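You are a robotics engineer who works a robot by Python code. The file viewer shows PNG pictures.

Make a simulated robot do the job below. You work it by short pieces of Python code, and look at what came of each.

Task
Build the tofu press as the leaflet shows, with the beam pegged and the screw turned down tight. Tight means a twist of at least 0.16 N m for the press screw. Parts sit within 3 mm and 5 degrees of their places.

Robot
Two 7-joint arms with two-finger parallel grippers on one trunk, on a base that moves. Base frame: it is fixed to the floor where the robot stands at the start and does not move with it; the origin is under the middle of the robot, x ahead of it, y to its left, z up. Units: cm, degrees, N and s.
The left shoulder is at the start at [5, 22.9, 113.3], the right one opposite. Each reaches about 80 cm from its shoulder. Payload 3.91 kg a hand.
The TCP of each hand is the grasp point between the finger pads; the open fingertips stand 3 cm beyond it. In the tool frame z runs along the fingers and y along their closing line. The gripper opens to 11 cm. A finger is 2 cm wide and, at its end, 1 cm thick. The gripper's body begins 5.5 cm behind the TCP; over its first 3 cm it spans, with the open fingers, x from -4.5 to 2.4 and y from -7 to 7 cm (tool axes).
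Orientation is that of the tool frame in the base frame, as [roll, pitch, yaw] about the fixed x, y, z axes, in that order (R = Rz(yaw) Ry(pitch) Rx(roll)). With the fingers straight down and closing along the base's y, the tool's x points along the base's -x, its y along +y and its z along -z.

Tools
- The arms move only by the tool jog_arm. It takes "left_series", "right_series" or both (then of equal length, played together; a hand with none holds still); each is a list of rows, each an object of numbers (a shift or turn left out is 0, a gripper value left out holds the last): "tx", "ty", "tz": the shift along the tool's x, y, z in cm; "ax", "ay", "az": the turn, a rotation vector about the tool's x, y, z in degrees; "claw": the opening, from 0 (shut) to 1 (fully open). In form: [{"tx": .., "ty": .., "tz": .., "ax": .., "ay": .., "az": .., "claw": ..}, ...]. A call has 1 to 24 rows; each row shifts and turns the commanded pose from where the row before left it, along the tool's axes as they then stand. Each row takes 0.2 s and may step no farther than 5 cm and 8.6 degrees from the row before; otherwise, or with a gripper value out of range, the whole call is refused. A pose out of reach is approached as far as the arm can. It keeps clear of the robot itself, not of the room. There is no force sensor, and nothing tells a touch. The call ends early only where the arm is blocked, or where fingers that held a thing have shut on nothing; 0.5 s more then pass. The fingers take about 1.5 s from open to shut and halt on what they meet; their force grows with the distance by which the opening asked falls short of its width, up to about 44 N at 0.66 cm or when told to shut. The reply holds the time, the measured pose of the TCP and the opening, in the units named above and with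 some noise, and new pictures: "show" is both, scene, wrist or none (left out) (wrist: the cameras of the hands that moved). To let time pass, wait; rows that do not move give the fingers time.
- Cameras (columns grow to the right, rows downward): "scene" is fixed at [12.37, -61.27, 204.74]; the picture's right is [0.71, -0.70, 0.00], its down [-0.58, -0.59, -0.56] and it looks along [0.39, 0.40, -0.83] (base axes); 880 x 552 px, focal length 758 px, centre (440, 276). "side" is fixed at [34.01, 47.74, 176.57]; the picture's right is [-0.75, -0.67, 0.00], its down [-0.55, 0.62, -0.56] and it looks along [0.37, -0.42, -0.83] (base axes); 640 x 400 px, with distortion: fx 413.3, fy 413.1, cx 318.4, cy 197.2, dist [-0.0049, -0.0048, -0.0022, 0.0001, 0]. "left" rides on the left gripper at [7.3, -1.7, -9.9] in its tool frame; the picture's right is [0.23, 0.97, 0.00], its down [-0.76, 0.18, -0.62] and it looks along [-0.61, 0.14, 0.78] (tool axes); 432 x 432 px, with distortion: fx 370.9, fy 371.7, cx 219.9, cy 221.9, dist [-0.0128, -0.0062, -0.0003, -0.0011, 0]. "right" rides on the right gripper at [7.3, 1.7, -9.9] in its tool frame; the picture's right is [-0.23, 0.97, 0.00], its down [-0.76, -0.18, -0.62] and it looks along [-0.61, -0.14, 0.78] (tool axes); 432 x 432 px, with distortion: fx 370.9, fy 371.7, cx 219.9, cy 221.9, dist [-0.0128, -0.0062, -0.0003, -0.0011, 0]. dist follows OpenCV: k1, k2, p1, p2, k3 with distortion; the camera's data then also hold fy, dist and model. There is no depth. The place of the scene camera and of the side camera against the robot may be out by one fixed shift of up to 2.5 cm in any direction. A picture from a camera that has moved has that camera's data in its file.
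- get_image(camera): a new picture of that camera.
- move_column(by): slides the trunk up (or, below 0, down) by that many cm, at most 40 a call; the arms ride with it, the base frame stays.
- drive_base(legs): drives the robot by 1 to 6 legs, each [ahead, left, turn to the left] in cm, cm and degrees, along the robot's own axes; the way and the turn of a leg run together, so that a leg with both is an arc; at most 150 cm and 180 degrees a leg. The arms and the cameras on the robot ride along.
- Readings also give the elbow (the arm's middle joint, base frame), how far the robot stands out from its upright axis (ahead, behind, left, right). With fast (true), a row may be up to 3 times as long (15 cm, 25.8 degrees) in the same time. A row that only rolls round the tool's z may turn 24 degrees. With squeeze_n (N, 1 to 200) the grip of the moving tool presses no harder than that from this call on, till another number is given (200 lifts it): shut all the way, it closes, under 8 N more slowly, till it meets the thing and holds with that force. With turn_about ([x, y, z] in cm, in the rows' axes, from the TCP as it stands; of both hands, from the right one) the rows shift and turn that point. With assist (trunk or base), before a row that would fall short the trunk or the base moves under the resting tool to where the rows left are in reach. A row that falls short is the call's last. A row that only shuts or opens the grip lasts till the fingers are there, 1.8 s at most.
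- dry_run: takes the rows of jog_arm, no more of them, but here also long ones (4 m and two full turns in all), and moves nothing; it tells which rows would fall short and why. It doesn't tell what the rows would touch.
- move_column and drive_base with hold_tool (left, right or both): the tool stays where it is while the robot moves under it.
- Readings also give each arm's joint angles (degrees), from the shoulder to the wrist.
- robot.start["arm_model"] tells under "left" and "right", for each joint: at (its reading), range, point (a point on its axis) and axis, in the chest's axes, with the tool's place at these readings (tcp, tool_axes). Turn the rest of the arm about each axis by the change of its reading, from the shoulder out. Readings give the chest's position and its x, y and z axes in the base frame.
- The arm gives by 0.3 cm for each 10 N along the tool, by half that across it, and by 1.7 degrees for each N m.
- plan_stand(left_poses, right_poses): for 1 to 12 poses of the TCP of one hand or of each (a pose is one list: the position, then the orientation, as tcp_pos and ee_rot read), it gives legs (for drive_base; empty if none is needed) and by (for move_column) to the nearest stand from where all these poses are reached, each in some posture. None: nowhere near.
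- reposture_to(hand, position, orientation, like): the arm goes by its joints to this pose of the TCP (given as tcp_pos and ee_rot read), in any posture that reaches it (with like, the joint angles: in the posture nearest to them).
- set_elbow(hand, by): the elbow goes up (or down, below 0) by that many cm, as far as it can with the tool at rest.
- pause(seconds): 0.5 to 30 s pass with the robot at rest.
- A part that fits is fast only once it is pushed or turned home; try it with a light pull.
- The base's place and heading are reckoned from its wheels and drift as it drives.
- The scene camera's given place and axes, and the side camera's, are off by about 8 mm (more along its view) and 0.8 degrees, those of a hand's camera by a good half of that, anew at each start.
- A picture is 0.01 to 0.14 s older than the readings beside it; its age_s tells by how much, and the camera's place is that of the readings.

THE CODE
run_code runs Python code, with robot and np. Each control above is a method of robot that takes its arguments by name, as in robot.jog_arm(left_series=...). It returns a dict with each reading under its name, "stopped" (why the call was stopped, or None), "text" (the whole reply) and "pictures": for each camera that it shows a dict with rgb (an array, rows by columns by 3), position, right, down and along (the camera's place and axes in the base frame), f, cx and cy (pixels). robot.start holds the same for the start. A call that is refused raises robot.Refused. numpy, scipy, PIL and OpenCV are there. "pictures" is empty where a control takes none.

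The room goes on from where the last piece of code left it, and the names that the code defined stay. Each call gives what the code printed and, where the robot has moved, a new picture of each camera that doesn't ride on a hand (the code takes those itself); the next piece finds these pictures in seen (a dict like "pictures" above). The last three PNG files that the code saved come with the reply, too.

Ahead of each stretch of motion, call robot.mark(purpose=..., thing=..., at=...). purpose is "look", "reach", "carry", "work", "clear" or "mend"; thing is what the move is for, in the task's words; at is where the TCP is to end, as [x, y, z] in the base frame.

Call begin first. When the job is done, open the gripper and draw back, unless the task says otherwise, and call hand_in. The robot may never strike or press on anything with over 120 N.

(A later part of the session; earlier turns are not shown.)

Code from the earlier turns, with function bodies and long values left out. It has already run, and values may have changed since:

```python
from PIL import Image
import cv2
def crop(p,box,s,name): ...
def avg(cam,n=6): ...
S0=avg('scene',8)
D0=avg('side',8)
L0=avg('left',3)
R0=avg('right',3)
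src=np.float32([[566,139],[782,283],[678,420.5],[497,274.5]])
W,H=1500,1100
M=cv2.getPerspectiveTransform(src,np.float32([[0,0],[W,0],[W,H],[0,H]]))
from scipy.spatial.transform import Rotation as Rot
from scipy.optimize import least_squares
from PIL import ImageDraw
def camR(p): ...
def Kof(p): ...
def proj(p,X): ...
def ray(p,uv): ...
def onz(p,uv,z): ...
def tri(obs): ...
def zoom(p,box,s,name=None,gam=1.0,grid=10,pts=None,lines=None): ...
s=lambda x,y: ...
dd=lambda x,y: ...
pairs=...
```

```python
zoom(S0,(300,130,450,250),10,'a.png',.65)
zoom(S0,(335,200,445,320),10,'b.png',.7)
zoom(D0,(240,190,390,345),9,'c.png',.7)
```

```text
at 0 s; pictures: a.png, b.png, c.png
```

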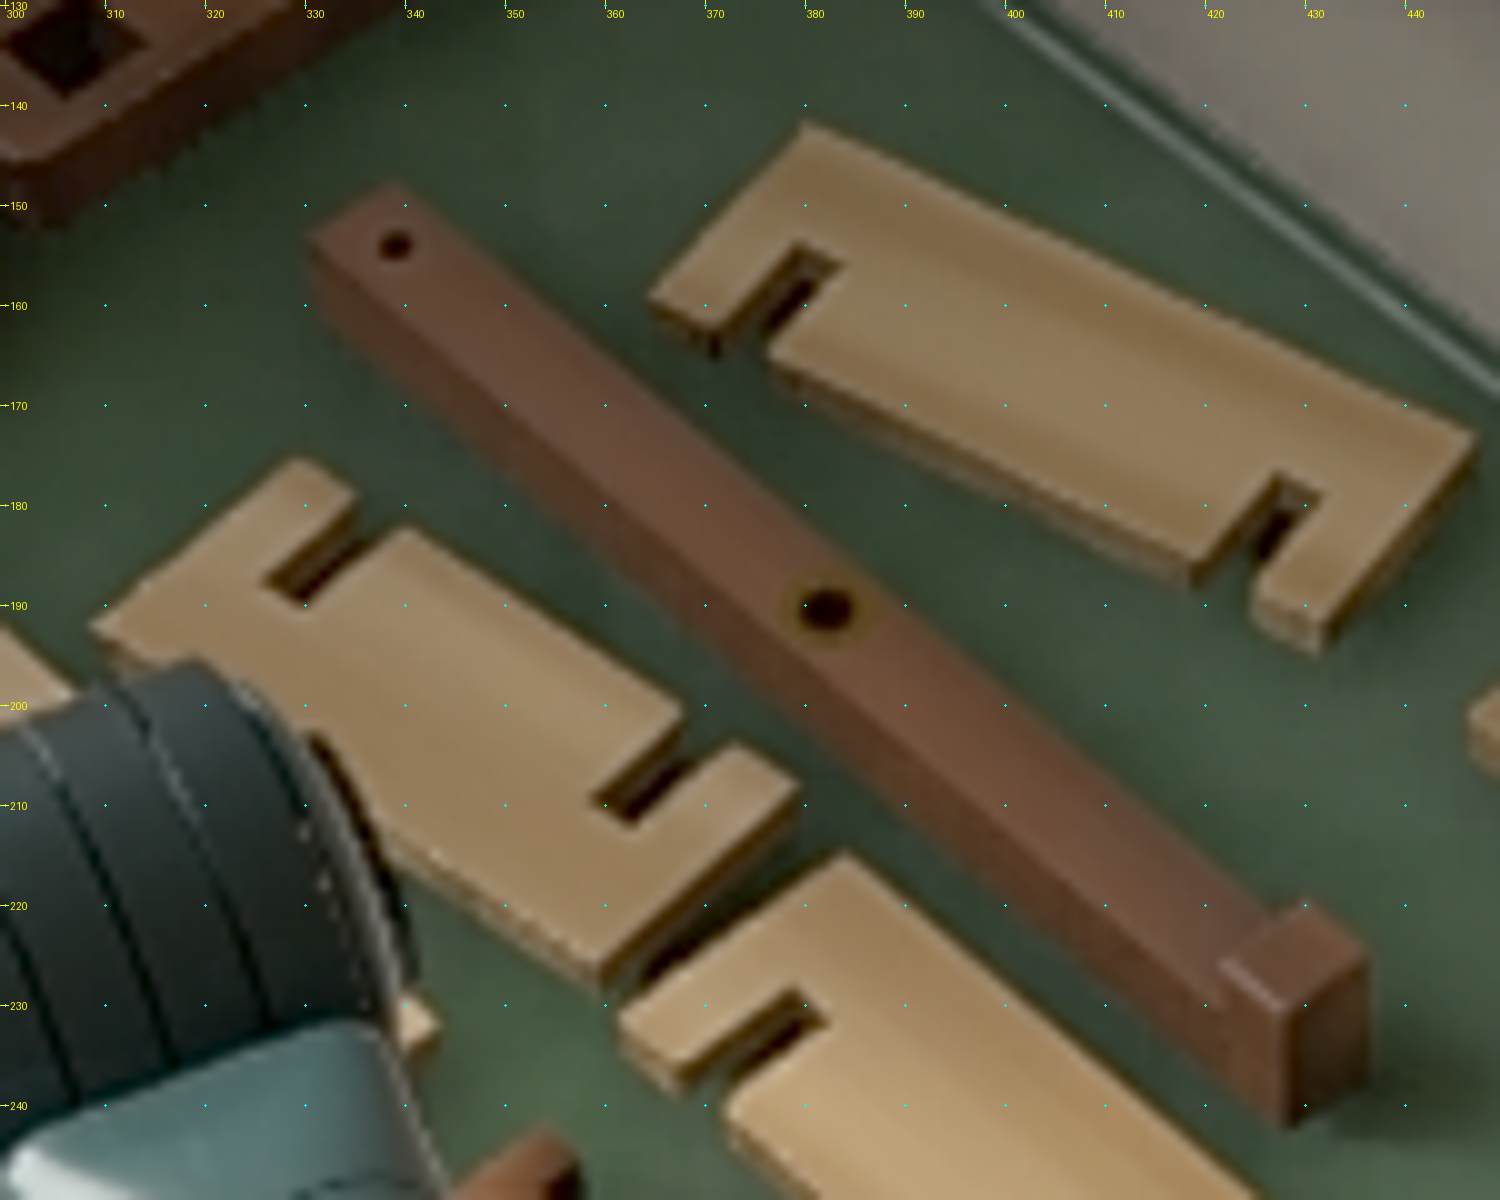

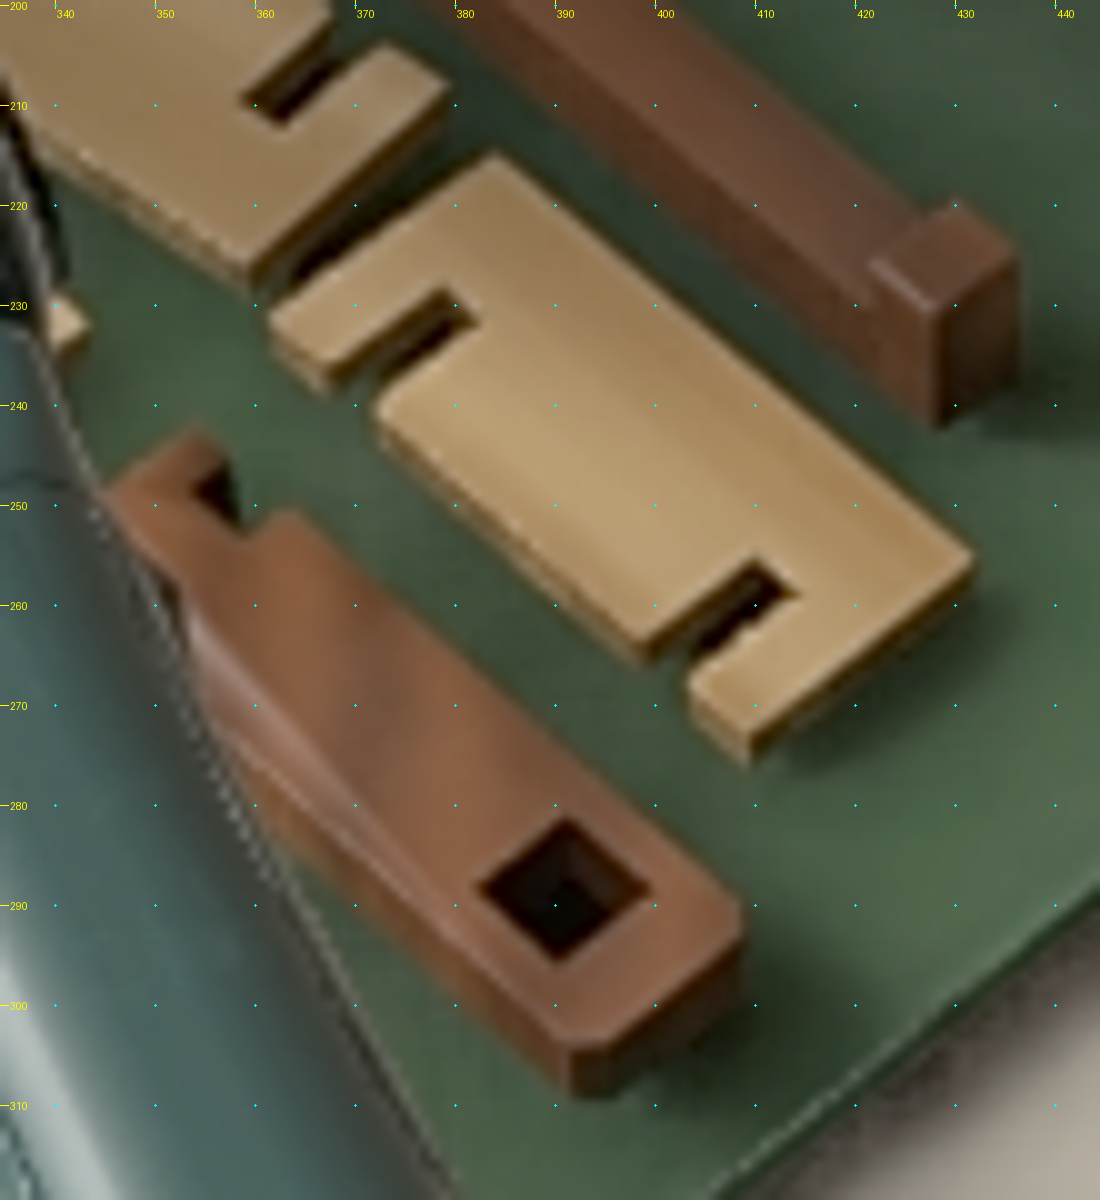

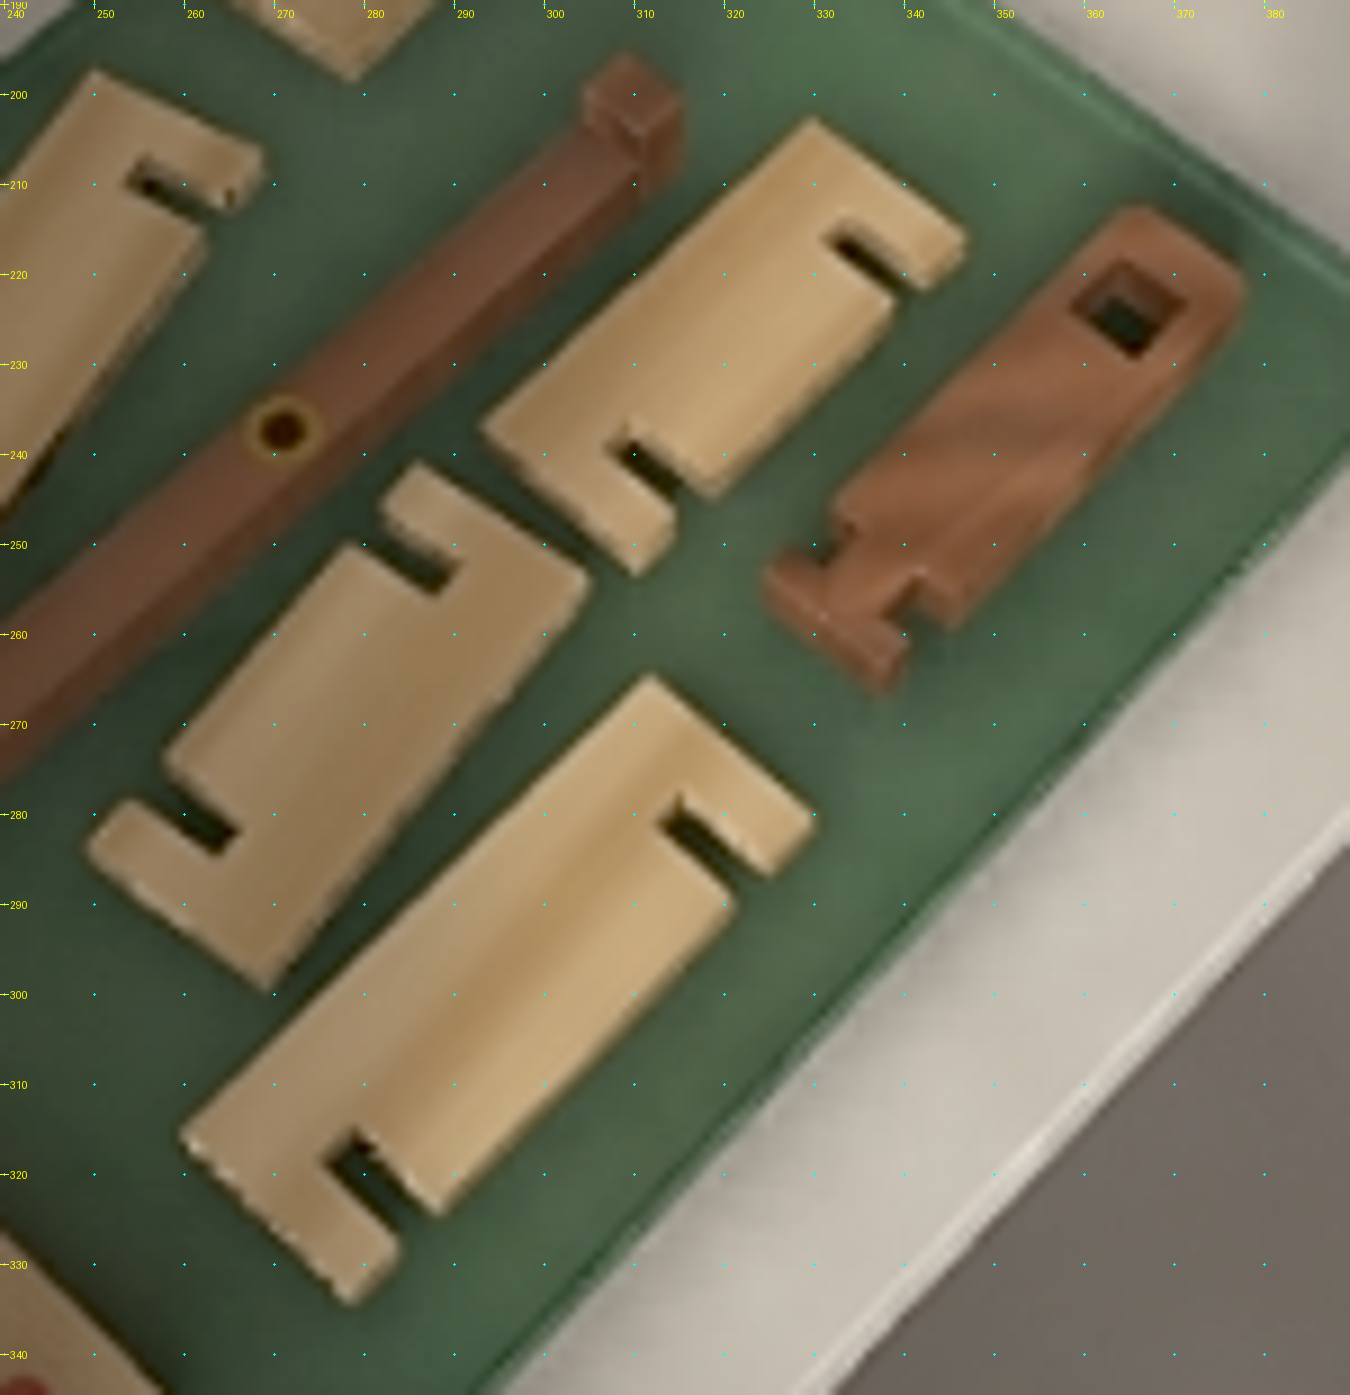

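```python
zoom(S0,(225,90,370,200),10,'a.png',.5)
zoom(D0,(150,255,275,380),10,'b.png',.55)
a=zoom(S0,(435,165,515,240),10,None,.6); b=zoom(D0,(205,150,310,265),9,None,.6)
def hcat(ims,name):
    W=sum(i.width for i in ims);H=max(i.height for i in ims);o=Image.new('RGB',(W,H));x=0
    for i in ims:o.paste(i,(x,0));x+=i.width
    o.save(name)
hcat([a,b],'c.png')
```

```text
at 0 s; pictures: a.png, b.png, c.png
```

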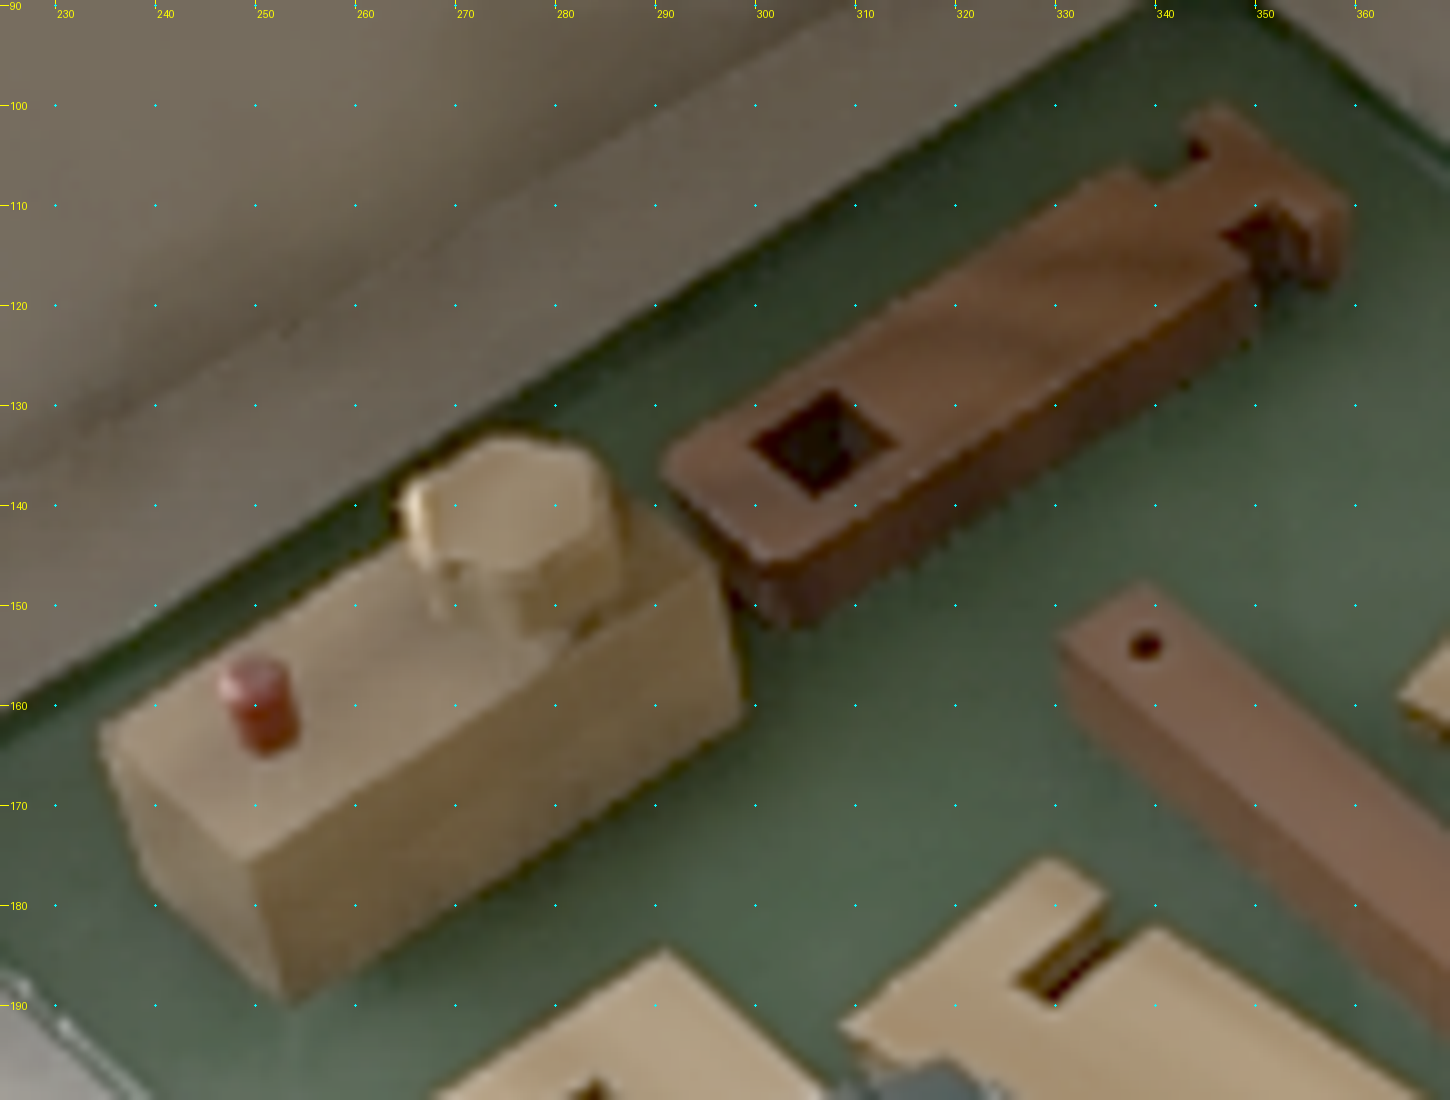

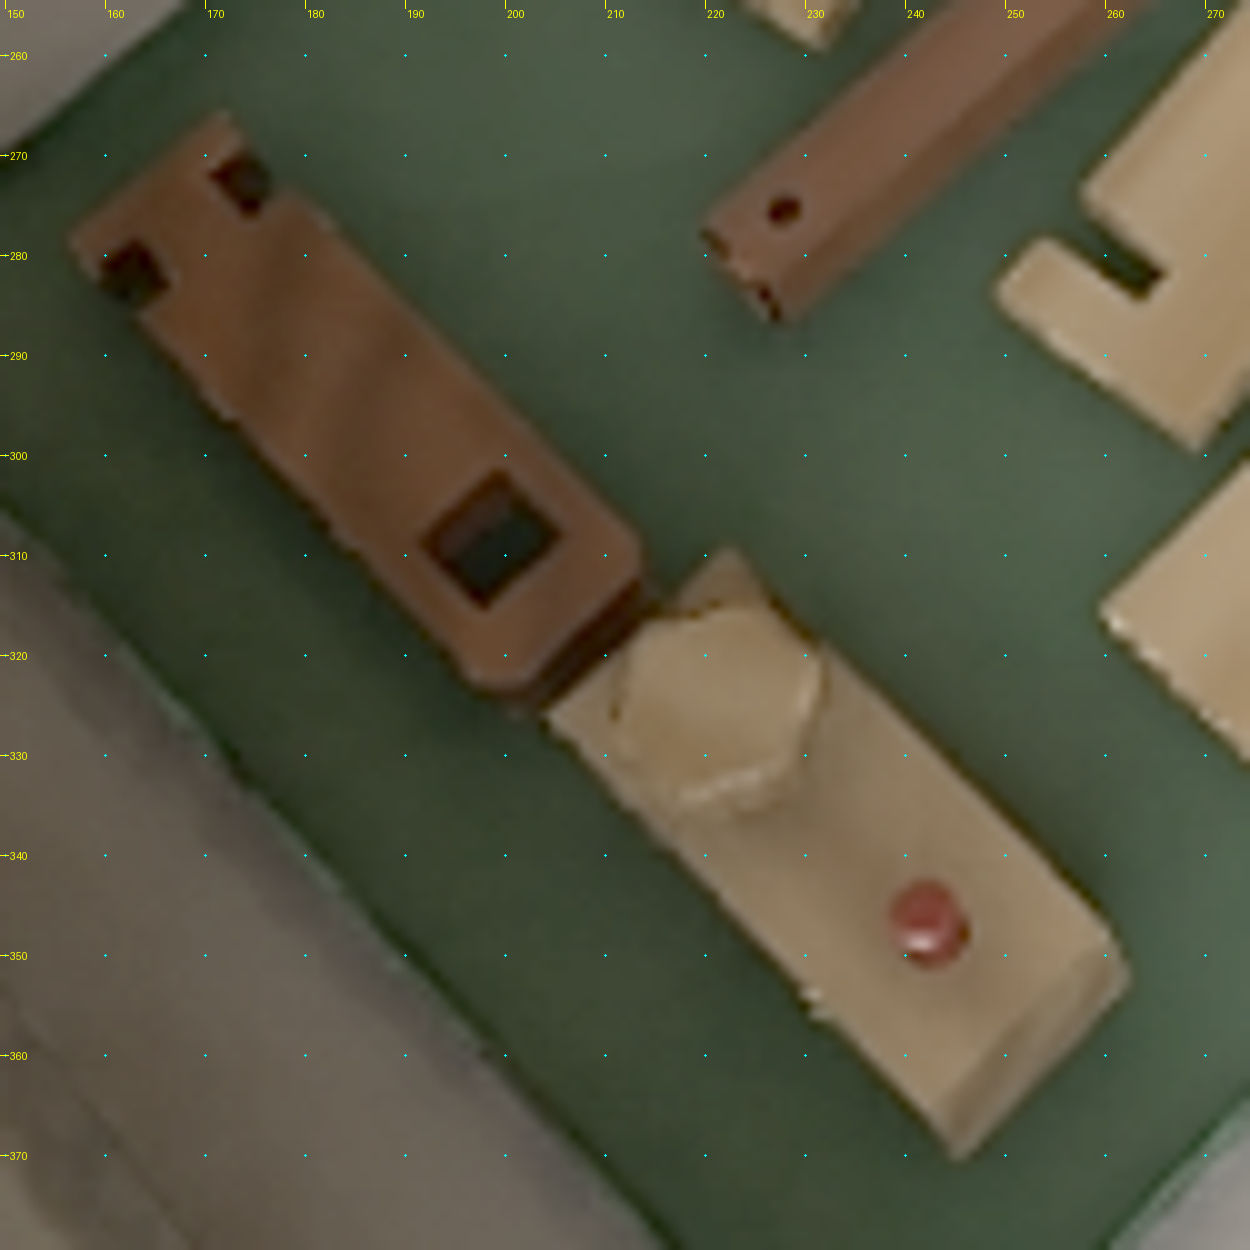

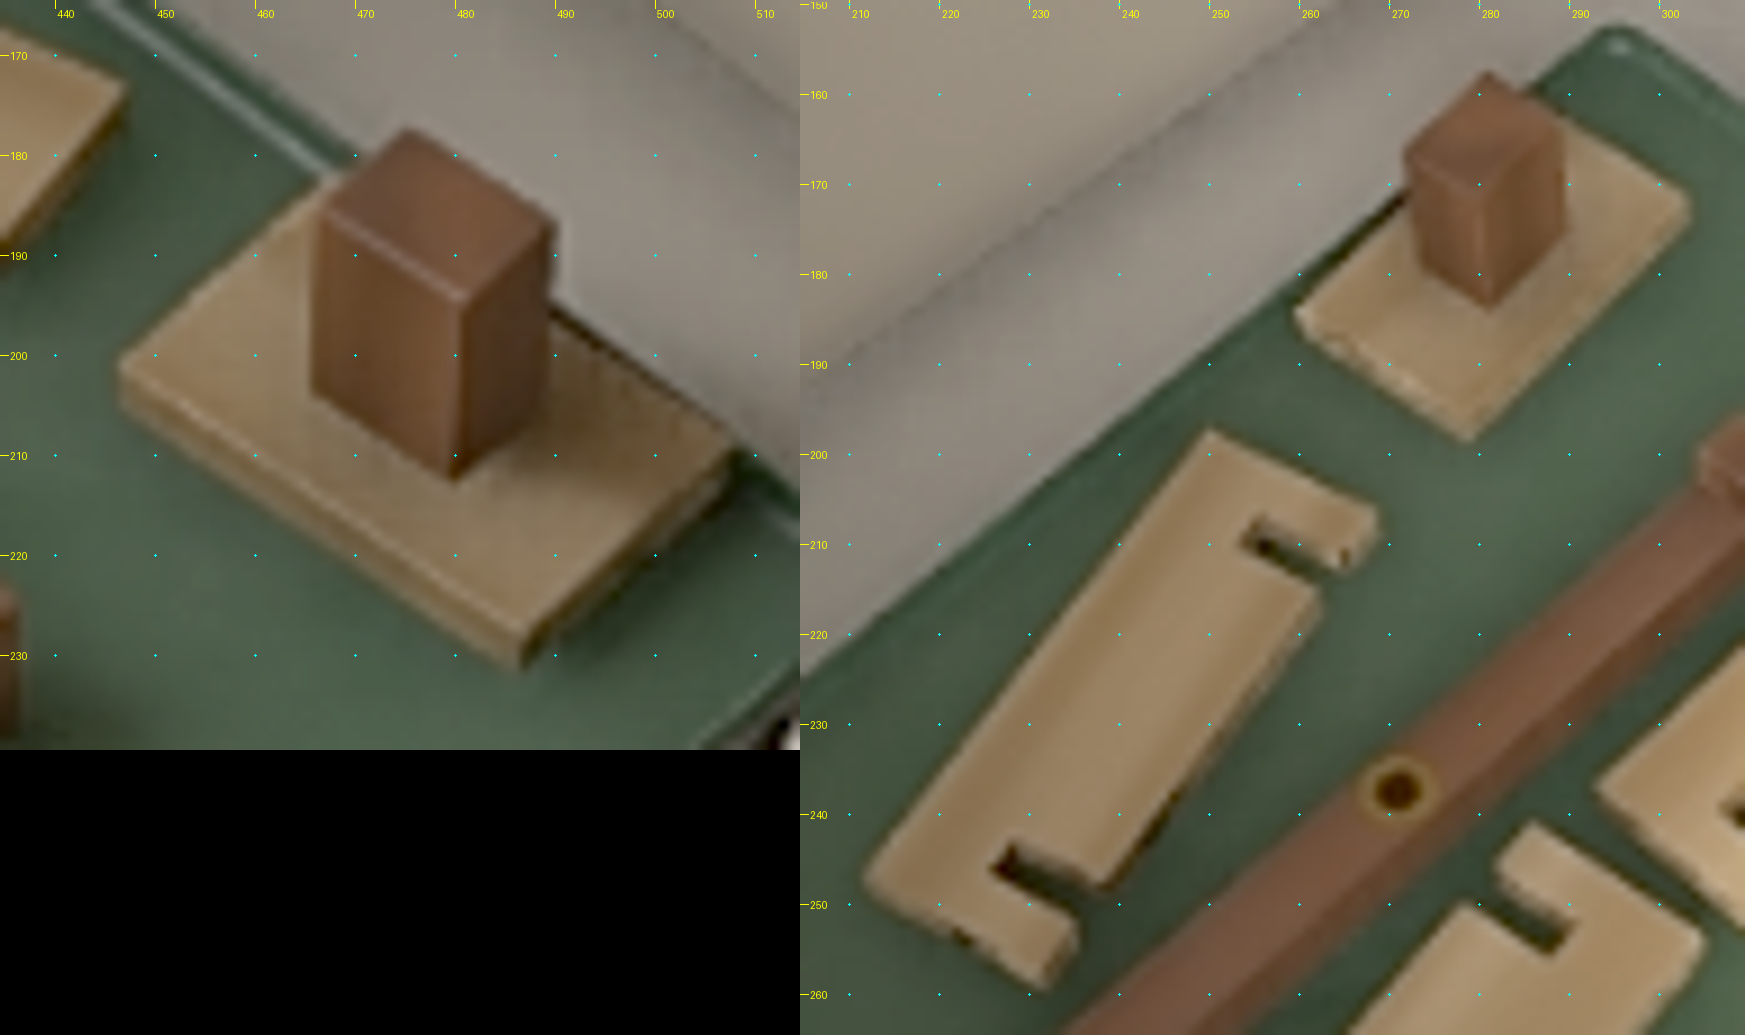

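```python
def Z(box,s): return lambda x,y:np.array([box[0]+x/s-.5,box[1]+y/s-.5])
sa=Z((300,130),10); sb=Z((335,200),10); dc=Z((240,190),9); sp=Z((225,90),10); dp=Z((150,255),10); sf=Z((435,165),10); df=lambda x,y:Z((205,150),9)(x-800,y)
lb=Z((0,170),4); rc=Z((0,100),4); db=Z((375,90),10); sB=Z((465,315),6)
P={
'nut':dict(S=sa(827,610),D=dc(283,430)),'peghole':dict(S=sa(395,245),D=dp(784,210)),
'LW2a':dict(S=sa(806,120),D=df(862,876)),'LW2b':dict(S=sa(1479,436),D=df(1210,428)),'LW2c':dict(S=sa(1318,625),D=df(1379,508)),'LW2d':dict(S=sa(646,295),D=df(1040,984)),
'SW1a':dict(S=sa(845,849),D=dc(480,427),L=lb(620,510)),'SW1b':dict(S=sb(976,556),D=dc(813,116),L=lb(255,457),R=rc(1381,634)),'SW1c':dict(S=sb(750,737),D=dc(969,235),L=lb(253,363),R=rc(1378,499)),'SW1d':dict(S=sb(267,318),D=dc(635,570),L=lb(638,423)),
'SW2a':dict(S=sa(298,453),D=dc(83,846)),'SW2b':dict(S=sa(801,784),D=dc(418,460)),'SW2c':dict(S=sa(598,968),D=dc(592,573),L=lb(667,437)),'SW2d':dict(S=sa(88,626),D=dc(265,986),L=lb(1027,467)),
'LW1a':dict(S=sp(665,946),D=dc(178,1135),L=lb(1139,463)),'LW1b':dict(S=sa(442,1022),D=dc(650,672),L=lb(709,388)),'LW1c':dict(D=dc(820,820),L=lb(742,265)),'LW1d':dict(D=dc(348,1303),L=lb(1197,349)),
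'P1w1':dict(S=sb(475,888),R=rc(1401,343),D=dc(1137,361)),'P1w2':dict(S=sb(567,817),R=rc(1402,410),D=dc(1072,309),L=lb(259,303)),'P1w3':dict(S=sb(652,889),R=rc(1317,424),D=dc(1124,257),L=lb(184,292)),'P1w4':dict(S=sb(558,963),R=rc(1314,357),D=dc(1188,304)),
'P2w1':dict(S=sp(750,442),D=dp(485,610)),'P2w2':dict(S=sp(830,390),D=dp(421,543)),'P2w3':dict(S=sp(897,442),D=dp(498,469)),'P2w4':dict(S=sp(815,498),D=dp(562,535)),
'Bnl':dict(S=sB(84,390),D=db(508,808),R=rc(530,492)),'Bfl':dict(S=sB(446,84),D=db(88,518),R=rc(667,810)),'Bfr':dict(S=sB(1134,686),D=db(612,72)),'Bnr':dict(S=sB(768,1048),D=db(1020,311)),
'Snl':dict(S=sB(263,415),D=db(523,652),R=rc(433,588)),'Sfl':dict(S=sB(484,224),D=db(261,484),R=rc(530,779)),'Sfr':dict(S=sB(956,640),D=db(609,173)),'Snr':dict(S=sB(730,857),D=db(867,328)),
'Nl1':dict(S=sB(245,255),R=rc(589,644),D=db(330,681)),'Nl2':dict(S=sB(299,208),R=rc(611,686)),
'F1':dict(S=sf(118,362),D=df(1466,430)),'F2':dict(S=sf(523,637),D=df(1692,198)),'Ft1':dict(S=sf(314,208),D=df(1479,190)),'Ft2':dict(S=sf(409,125),D=df(1403,150)),'Ft3':dict(S=sf(557,219),D=df(1488,70)),'Ft4':dict(S=sf(463,303),D=df(1565,116)),
'H1':dict(S=sp(99,728),D=dp(945,1135)),'H2':dict(S=sp(248,859),D=dp(1110,930),L=lb(1347,442)),'H3':dict(S=sp(712,560),D=dp(730,545)),'H2b':dict(S=sp(292,1006),D=dp(1132,978),L=lb(1322,354)),
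'peg':dict(S=sp(254,680),D=dp(924,918),L=lb(1394,527)),'knob':dict(S=sp(505,500),D=dp(718,703)),
}
cams0=dict(S=S0,D=D0,L=L0,R=R0)
def adj(p,d):
    q=dict(p); R=Rot.from_rotvec(np.radians(d[3:6])).as_matrix()@camR(p)
    q['position']=np.array(p['position'])+d[:3]; q['right'],q['down'],q['along']=R.T; return q
names=list(P); X0=np.array([tri([(cams0[c],uv) for c,uv in P[n].items() if c in 'SD' or len(P[n])==2])[0] for n in names])
def res(x):
    cs={c:adj(cams0[c],x[6*i:6*i+6]) for i,c in enumerate('SDLR')}; sh=x[24:27]; X=x[27:].reshape(-1,3); r=[]
    for n,Xi in zip(names,X):
        for c,uv in P[n].items(): r+=list((proj(cs[c],Xi)[0]-uv)/.4)
    for i in range(2): r+=list((x[6*i:6*i+3]-sh)/.6)+list(x[6*i+3:6*i+6]/.5)
    for i in range(2,4): r+=list(x[6*i:6*i+3]/.3)+list(x[6*i+3:6*i+6]/.3)
    r+=list(sh/1.3)
    zs=np.array([Xi[2] for n,Xi in zip(names,X) if n[1]=='W']); r+=list((zs-zs.mean())/.02)
    zs=np.array([Xi[2] for n,Xi in zip(names,X) if n[0] in 'BN']); r+=list((zs-zs.mean())/.02)
    return np.array(r)
o=least_squares(res,np.r_[np.zeros(27),X0.ravel()],loss='soft_l1')
print(o.x[:27].reshape(-1,3),o.cost)
XP=dict(zip(names,o.x[27:].reshape(-1,3)))
for n in names: print(n,XP[n])
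cs={c:adj(cams0[c],o.x[6*i:6*i+6]) for i,c in enumerate('SDLR')}; ba0=o.x[:27].copy()
```

```text
[[ 0.37  0.22 -1.41]
 [ 0.02  0.02 -0.07]
 [ 0.23  0.48 -1.09]
 [-0.12  0.11 -0.04]
 [-0.55 -0.11  0.42]
 [ 0.38 -0.15 -0.03]
 [ 0.45  0.09 -0.26]
 [-0.18  0.16 -0.1 ]
 [ 0.27  0.31 -1.14]] 56.69335485694762
nut [75.41 19.28 85.22]
peghole [75.66 33.14 85.27]
LW2a [85.01 30.65 84.01]
LW2b [88.9  14.03 84.01]
LW2c [82.98 12.71 84.01]
LW2d [79.11 29.37 84.01]
SW1a [71.95 15.22 84.01]
SW1b [71.85  1.11 84.01]
SW1c [65.88  1.18 84.01]
SW1d [65.96 15.27 84.01]
SW2a [71.06 31.03 84.01]
SW2b [72.54 17.05 84.01]
SW2c [66.53 16.42 84.01]
SW2d [64.96 30.42 84.01]
LW1a [63.79 34.61 84.01]
LW1b [63.45 17.56 84.01]
LW1c [57.27 17.75 84.01]
LW1d [57.62 34.66 84.01]
P1w1 [59.41  1.76 85.01]
P1w2 [61.77  1.75 85.02]
P1w3 [61.72 -0.67 85.08]
P1w4 [59.38 -0.63 85.  ]
P2w1 [73.53 43.84 85.06]
P2w2 [75.76 43.83 85.08]
P2w3 [75.8  41.59 85.09]
P2w4 [73.55 41.61 85.01]
Bnl [ 58.6  -23.94  85.37]
Bfl [ 73.58 -24.61  85.37]
Bfr [ 72.55 -50.6   85.37]
Bnr [ 57.5  -49.92  85.37]
Snl [ 61.39 -28.26  85.67]
Sfl [ 70.55 -28.64  85.7 ]
Sfr [ 69.99 -46.36  85.71]
Snr [ 60.67 -45.94  85.72]
Nl1 [ 64.99 -24.37  85.37]
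Nl2 [ 67.16 -24.42  85.37]
F1 [83.41  8.9  83.96]
F2 [84.12 -1.82 84.08]
Ft1 [85.45  5.43 90.07]
Ft2 [88.4   5.72 89.86]
Ft3 [88.65  1.94 89.93]
Ft4 [85.72  1.7  90.01]
H1 [57.31 44.59 87.69]
H2 [57.63 39.62 87.48]
H3 [69.57 39.5  87.57]
H2b [57.62 39.65 83.09]
peg [60.13 42.19 88.88]
knob [66.49 42.07 89.58]
at 0 s; pictures: none, as the robot has not moved
```

```python
zoom(S0,(0,0,880,552),2,'a.png',.55,40)
zoom(D0,(0,0,640,400),2.6,'b.png',.55,40)
hcat([zoom(L0,(0,0,432,432),2,None,.6,40),zoom(R0,(0,0,432,432),2,None,.6,40)],'c.png')
```

```text
at 0 s; pictures: a.png, b.png, c.png
```

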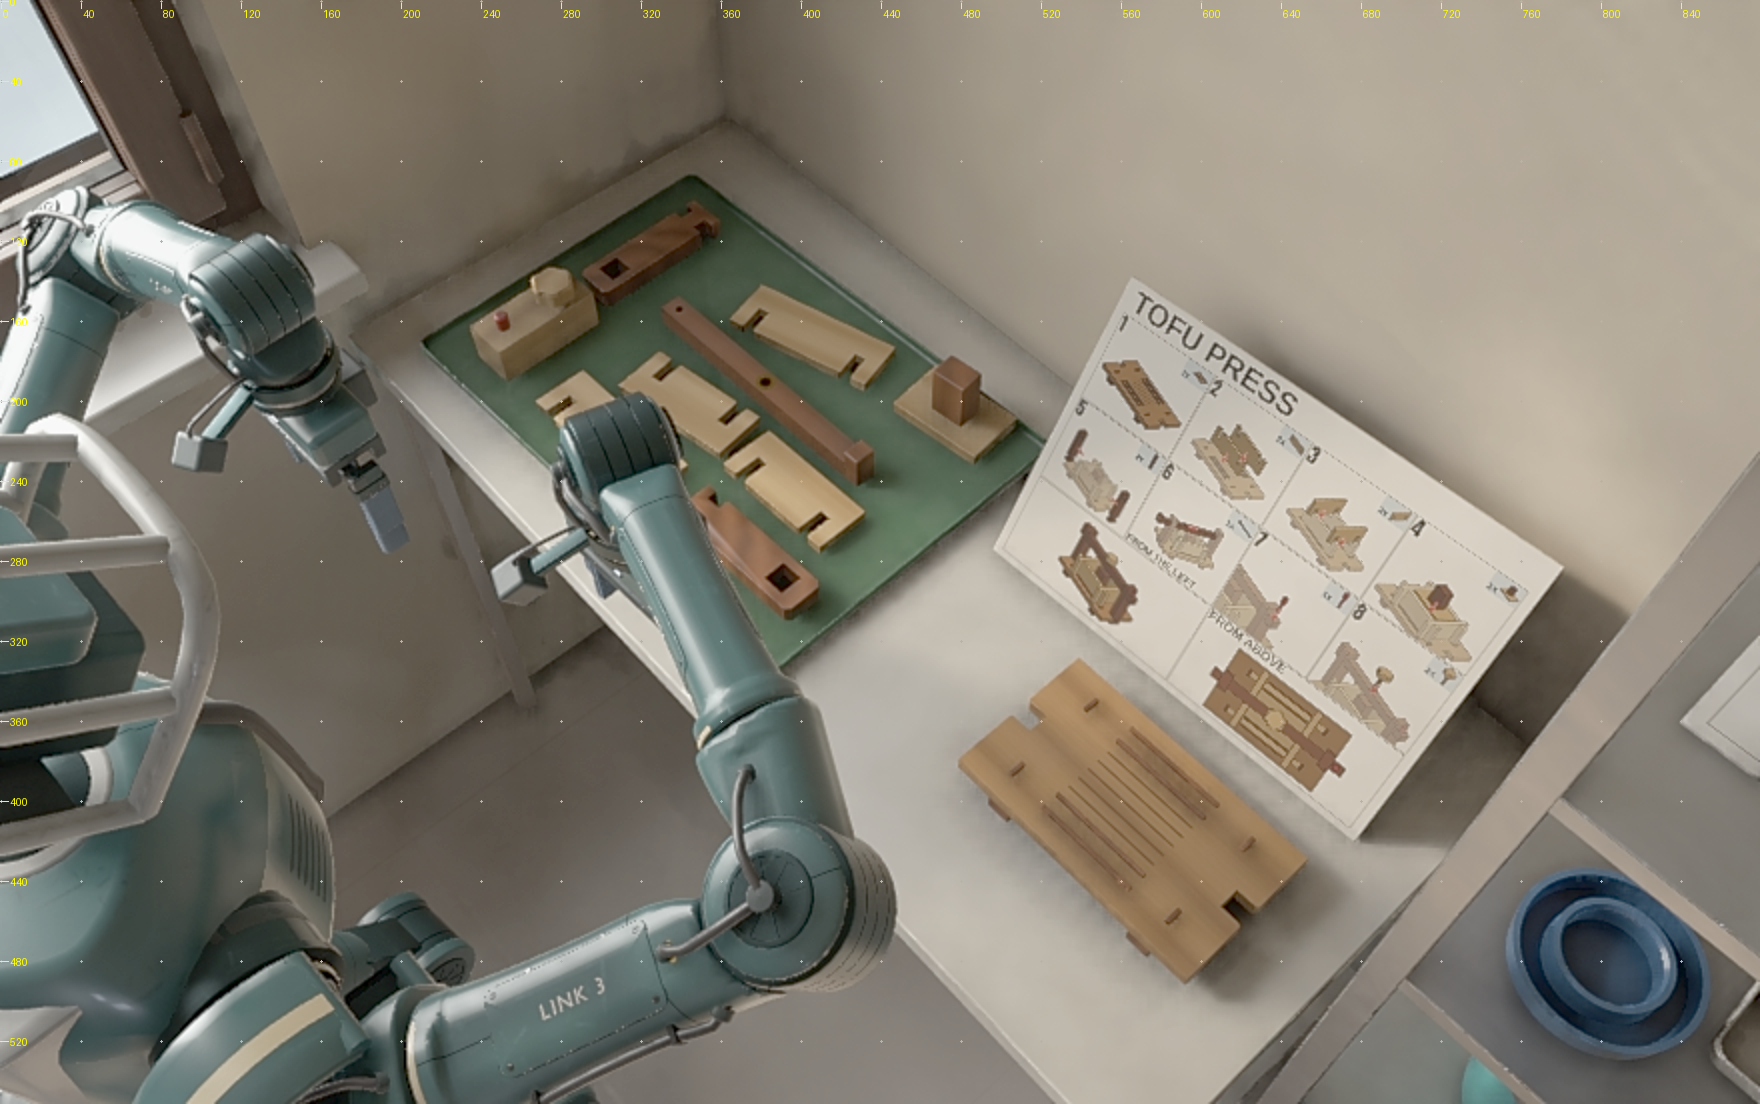

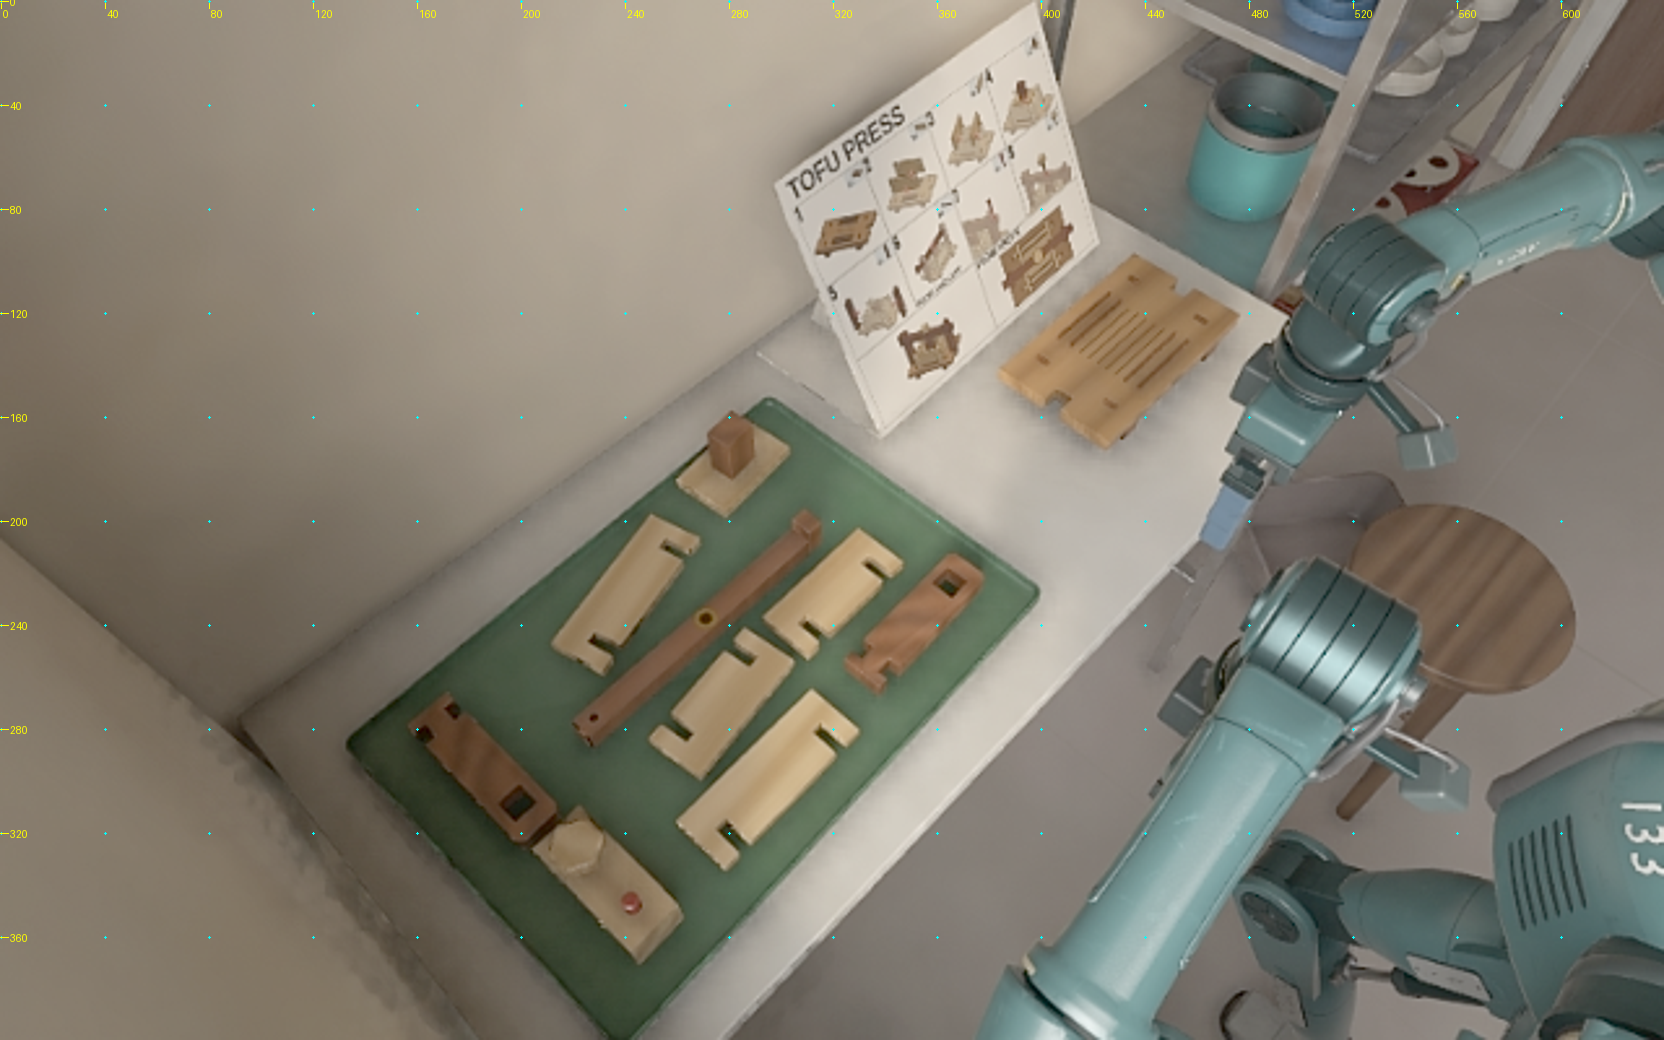

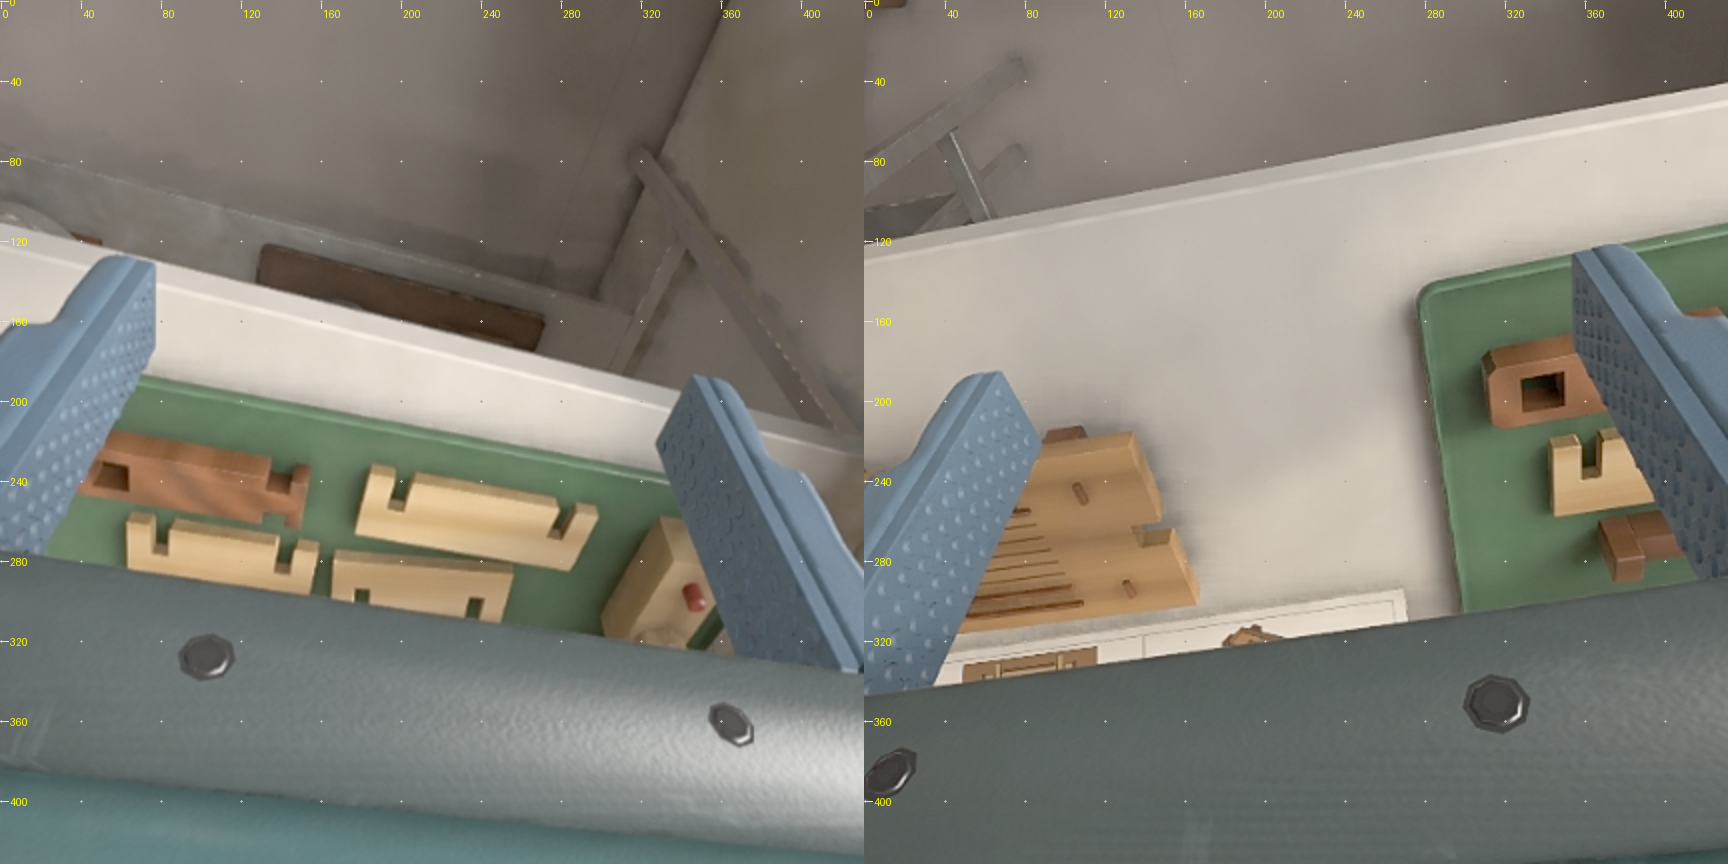

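```python
S,D=cs['S'],cs['D']
s2=Z((0,0),2); d2=Z((0,0),2.6)
for n,a,b in [('leafTL',(1132,277),(774,183)),('leafTR',(1564,567),(1033,0)),('leafBL',(994,548),(880,432)),('leafBR',(1355,840),(1099,242)),('tabFL',(728,120),(240,718))]:
    print(n,*tri([(S,s2(*a)),(D,d2(*b))]))
print('table',onz(S,[s2(350,335),s2(690,697),s2(900,922),s2(1075,1100),s2(1240,1100),s2(1450,855),s2(728,120),s2(1070,380)],82.6))
print('table D',onz(D,[d2(725,1035),d2(1200,545),d2(1285,315),d2(1100,208),d2(760,340),d2(480,1035)],82.6))
print('wall foot',onz(S,[s2(335,820),s2(600,635)],0),onz(cs['L'],[(360,5),(300,145)],0))
print('leg',onz(S,[s2(528,710)],0),onz(cs['L'],[(320,76)],0),onz(D,[d2(1158,668)],0),onz(cs['R'],[(77,33),(77,77)],0))
print('stool foot',onz(D,[d2(1345,818)],0))
for z in (42,46,50): print('stool',z,onz(D,[d2(1352,590),d2(1435,505),d2(1575,625),d2(1495,692)],z).round(0).tolist())
for z in (88,92,96): print('sill',onz(S,[s2(368,275),s2(330,242),s2(85,420)],z).round(0).tolist())
# shelf post: vertical line in both
def vline(p,uvs):
    v=ray(p,uvs); d=v[:,:2]/np.linalg.norm(v[:,:2],axis=1)[:,None]; return np.array(p['position'][:2]),d.mean(0)
def inter(a,b):
    t=np.linalg.solve(np.c_[a[1],-b[1]],b[0]-a[0]); return a[0]+t[0]*a[1]
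print('shelf post',inter(vline(S,[s2(1290,1100),s2(1758,495)]),vline(D,[d2(1270,285),d2(1397,5)])), vline(S,[s2(1268,1100),s2(1758,455)]))
print('shelf post back',vline(D,[d2(1060,70),d2(1068,5)]))
print('knee',*tri([(S,s2(425,935)),(D,d2(1270,870))]))
print('chest front',*tri([(S,s2(300,850)),(D,d2(1550,870))]))
print('tray',onz(S,[s2(422,343),s2(692,175),s2(1050,445)],83.8),onz(D,[d2(1040,592),d2(768,398),d2(347,742)],83.8))
```

```text
leafTL [ 93.1  -10.2  108.89] [0.1, 0.1]
leafTR [ 93.27 -52.18 108.63] [0.4, 0.2]
leafBL [ 78.34 -10.2   83.24] [1.5, 1.0]
leafBR [ 78.03 -52.17  82.8 ] [0.3, 0.1]
tabFL [101.2   54.63  82.54] [0.3, 0.3]
table [[ 49.66  57.04  82.6 ]
 [ 46.88  -1.79  82.6 ]
 [ 45.47 -30.03  82.6 ]
 [ 45.   -49.61  82.6 ]
 [ 54.07 -58.57  82.6 ]
 [ 82.79 -58.61  82.6 ]
 [101.07  54.53  82.6 ]
 [ 99.54  -1.06  82.6 ]]
table D [[ 48.95  43.65  82.6 ]
 [ 44.97 -21.32  82.6 ]
 [ 54.37 -56.57  82.6 ]
 [ 81.57 -57.82  82.6 ]
 [ 98.28 -11.79  82.6 ]
 [ 63.3   56.54  82.6 ]]
wall foot [[20.49 59.48  0.  ]
 [67.4  57.02  0.  ]] [[31.67 59.19  0.  ]
 [78.05 58.1   0.  ]]
leg [[51.33 54.29  0.  ]] [[53.34 55.64  0.  ]] [[ 46.45 -55.16   0.  ]] [[ 47.92 -54.32   0.  ]
 [ 59.65 -60.18   0.  ]]
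stool foot [[  8.38 -52.24   0.  ]]
stool 42 [[29.0, -60.0, 42.0], [27.0, -82.0, 42.0], [3.0, -75.0, 42.0], [7.0, -58.0, 42.0]]
stool 46 [[29.0, -56.0, 46.0], [27.0, -78.0, 46.0], [4.0, -72.0, 46.0], [8.0, -55.0, 46.0]]
stool 50 [[30.0, -53.0, 50.0], [27.0, -74.0, 50.0], [5.0, -68.0, 50.0], [9.0, -51.0, 50.0]]
sill [[54.0, 58.0, 88.0], [54.0, 65.0, 88.0], [23.0, 61.0, 88.0]]
sill [[53.0, 53.0, 92.0], [53.0, 60.0, 92.0], [23.0, 56.0, 92.0]]
sill [[51.0, 49.0, 96.0], [51.0, 56.0, 96.0], [23.0, 52.0, 96.0]]
shelf post [ 58.51 -60.73] (array([ 12.74, -61.05]), array([1.  , 0.03]))
shelf post back (array([34.24, 48.22]), array([ 0.48, -0.88]))
knee [19.74 -0.01 74.57] [15.7, 12.1]
chest front [ 12.33  -0.41 101.36] [9.6, 8.6]
tray [[54.04 49.59 83.8 ]
 [91.   49.18 83.8 ]
 [90.84 -5.89 83.8 ]] [[53.72 -5.14 83.8 ]
 [90.75 -5.3  83.8 ]
 [91.13 49.33 83.8 ]]
at 0 s; pictures: none, as the robot has not moved
```

```python
import time
t0=time.time()
rs=[robot.get_image(camera='left') for i in range(6)]
print(time.time()-t0)
print(rs[0].keys(), rs[0]['text'])
for r in rs: p=r['pictures']['left']; print(p['position'],np.round(p['along'],4).tolist(),np.round(p['right'],4).tolist())
r=robot.dry_run(left_series=[{'tx':-20,'tz':15,'az':90}]); print(r)
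r=robot.dry_run(left_series=[{'tx':-20,'tz':15,'az':-90}]); print(r)
r=robot.plan_stand(left_poses=[[84,21.7,86,180,0,90],[65.5,-37.3,101,180,0,180],[66.5,42,91,180,0,180]],right_poses=[[70,-37,92,180,0,90]]); print(r)
print([a for a in dir(robot) if not a.startswith('_')])
import os; print(os.cpu_count())
```

```text
1.1613259315490723
dict_keys(['stopped', 'text', 'taken', 'pictures']) taken
[ 23.94  14.73 122.38] [0.6083, 0.1415, -0.781] [-0.2274, 0.9738, -0.0007]
[ 23.94  14.73 122.38] [0.6083, 0.1415, -0.781] [-0.2274, 0.9738, -0.0007]
[ 23.94  14.73 122.38] [0.6083, 0.1415, -0.781] [-0.2274, 0.9738, -0.0007]
[ 23.94  14.73 122.38] [0.6083, 0.1415, -0.781] [-0.2274, 0.9738, -0.0007]
[ 23.94  14.73 122.38] [0.6083, 0.1415, -0.781] [-0.2274, 0.9738, -0.0007]
[ 23.94  14.73 122.38] [0.6083, 0.1415, -0.781] [-0.2274, 0.9738, -0.0007]
{'stopped': None, 'text': 'left hand would fall short: row 1 (row 1: joint 7 at its end (1 is at the shoulder); short by 9.1 cm and 33.0 degrees; another posture of the arm reaches the last pose; with assist the robot looks for a place from which the rows are in reach)', 'left hand would fall short': 'row 1 (row 1: joint 7 at its end (1 is at the shoulder); short by 9.1 cm and 33.0 degrees; another posture of the arm reaches the last pose; with assist the robot looks for a place from which the rows are in reach)', 'pictures': {}}
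{'stopped': None, 'text': 'every row is in reach', 'every row is in reach': '', 'pictures': {}}
{'stopped': None, 'text': 'legs: [[30.0, -22.5, 0.0]]\nby: 10.0', 'legs': [[30.0, -22.5, 0.0]], 'by': 10.0, 'pictures': {}}
['Refused', 'start']
2
at 0 s; pictures: scene, side
```

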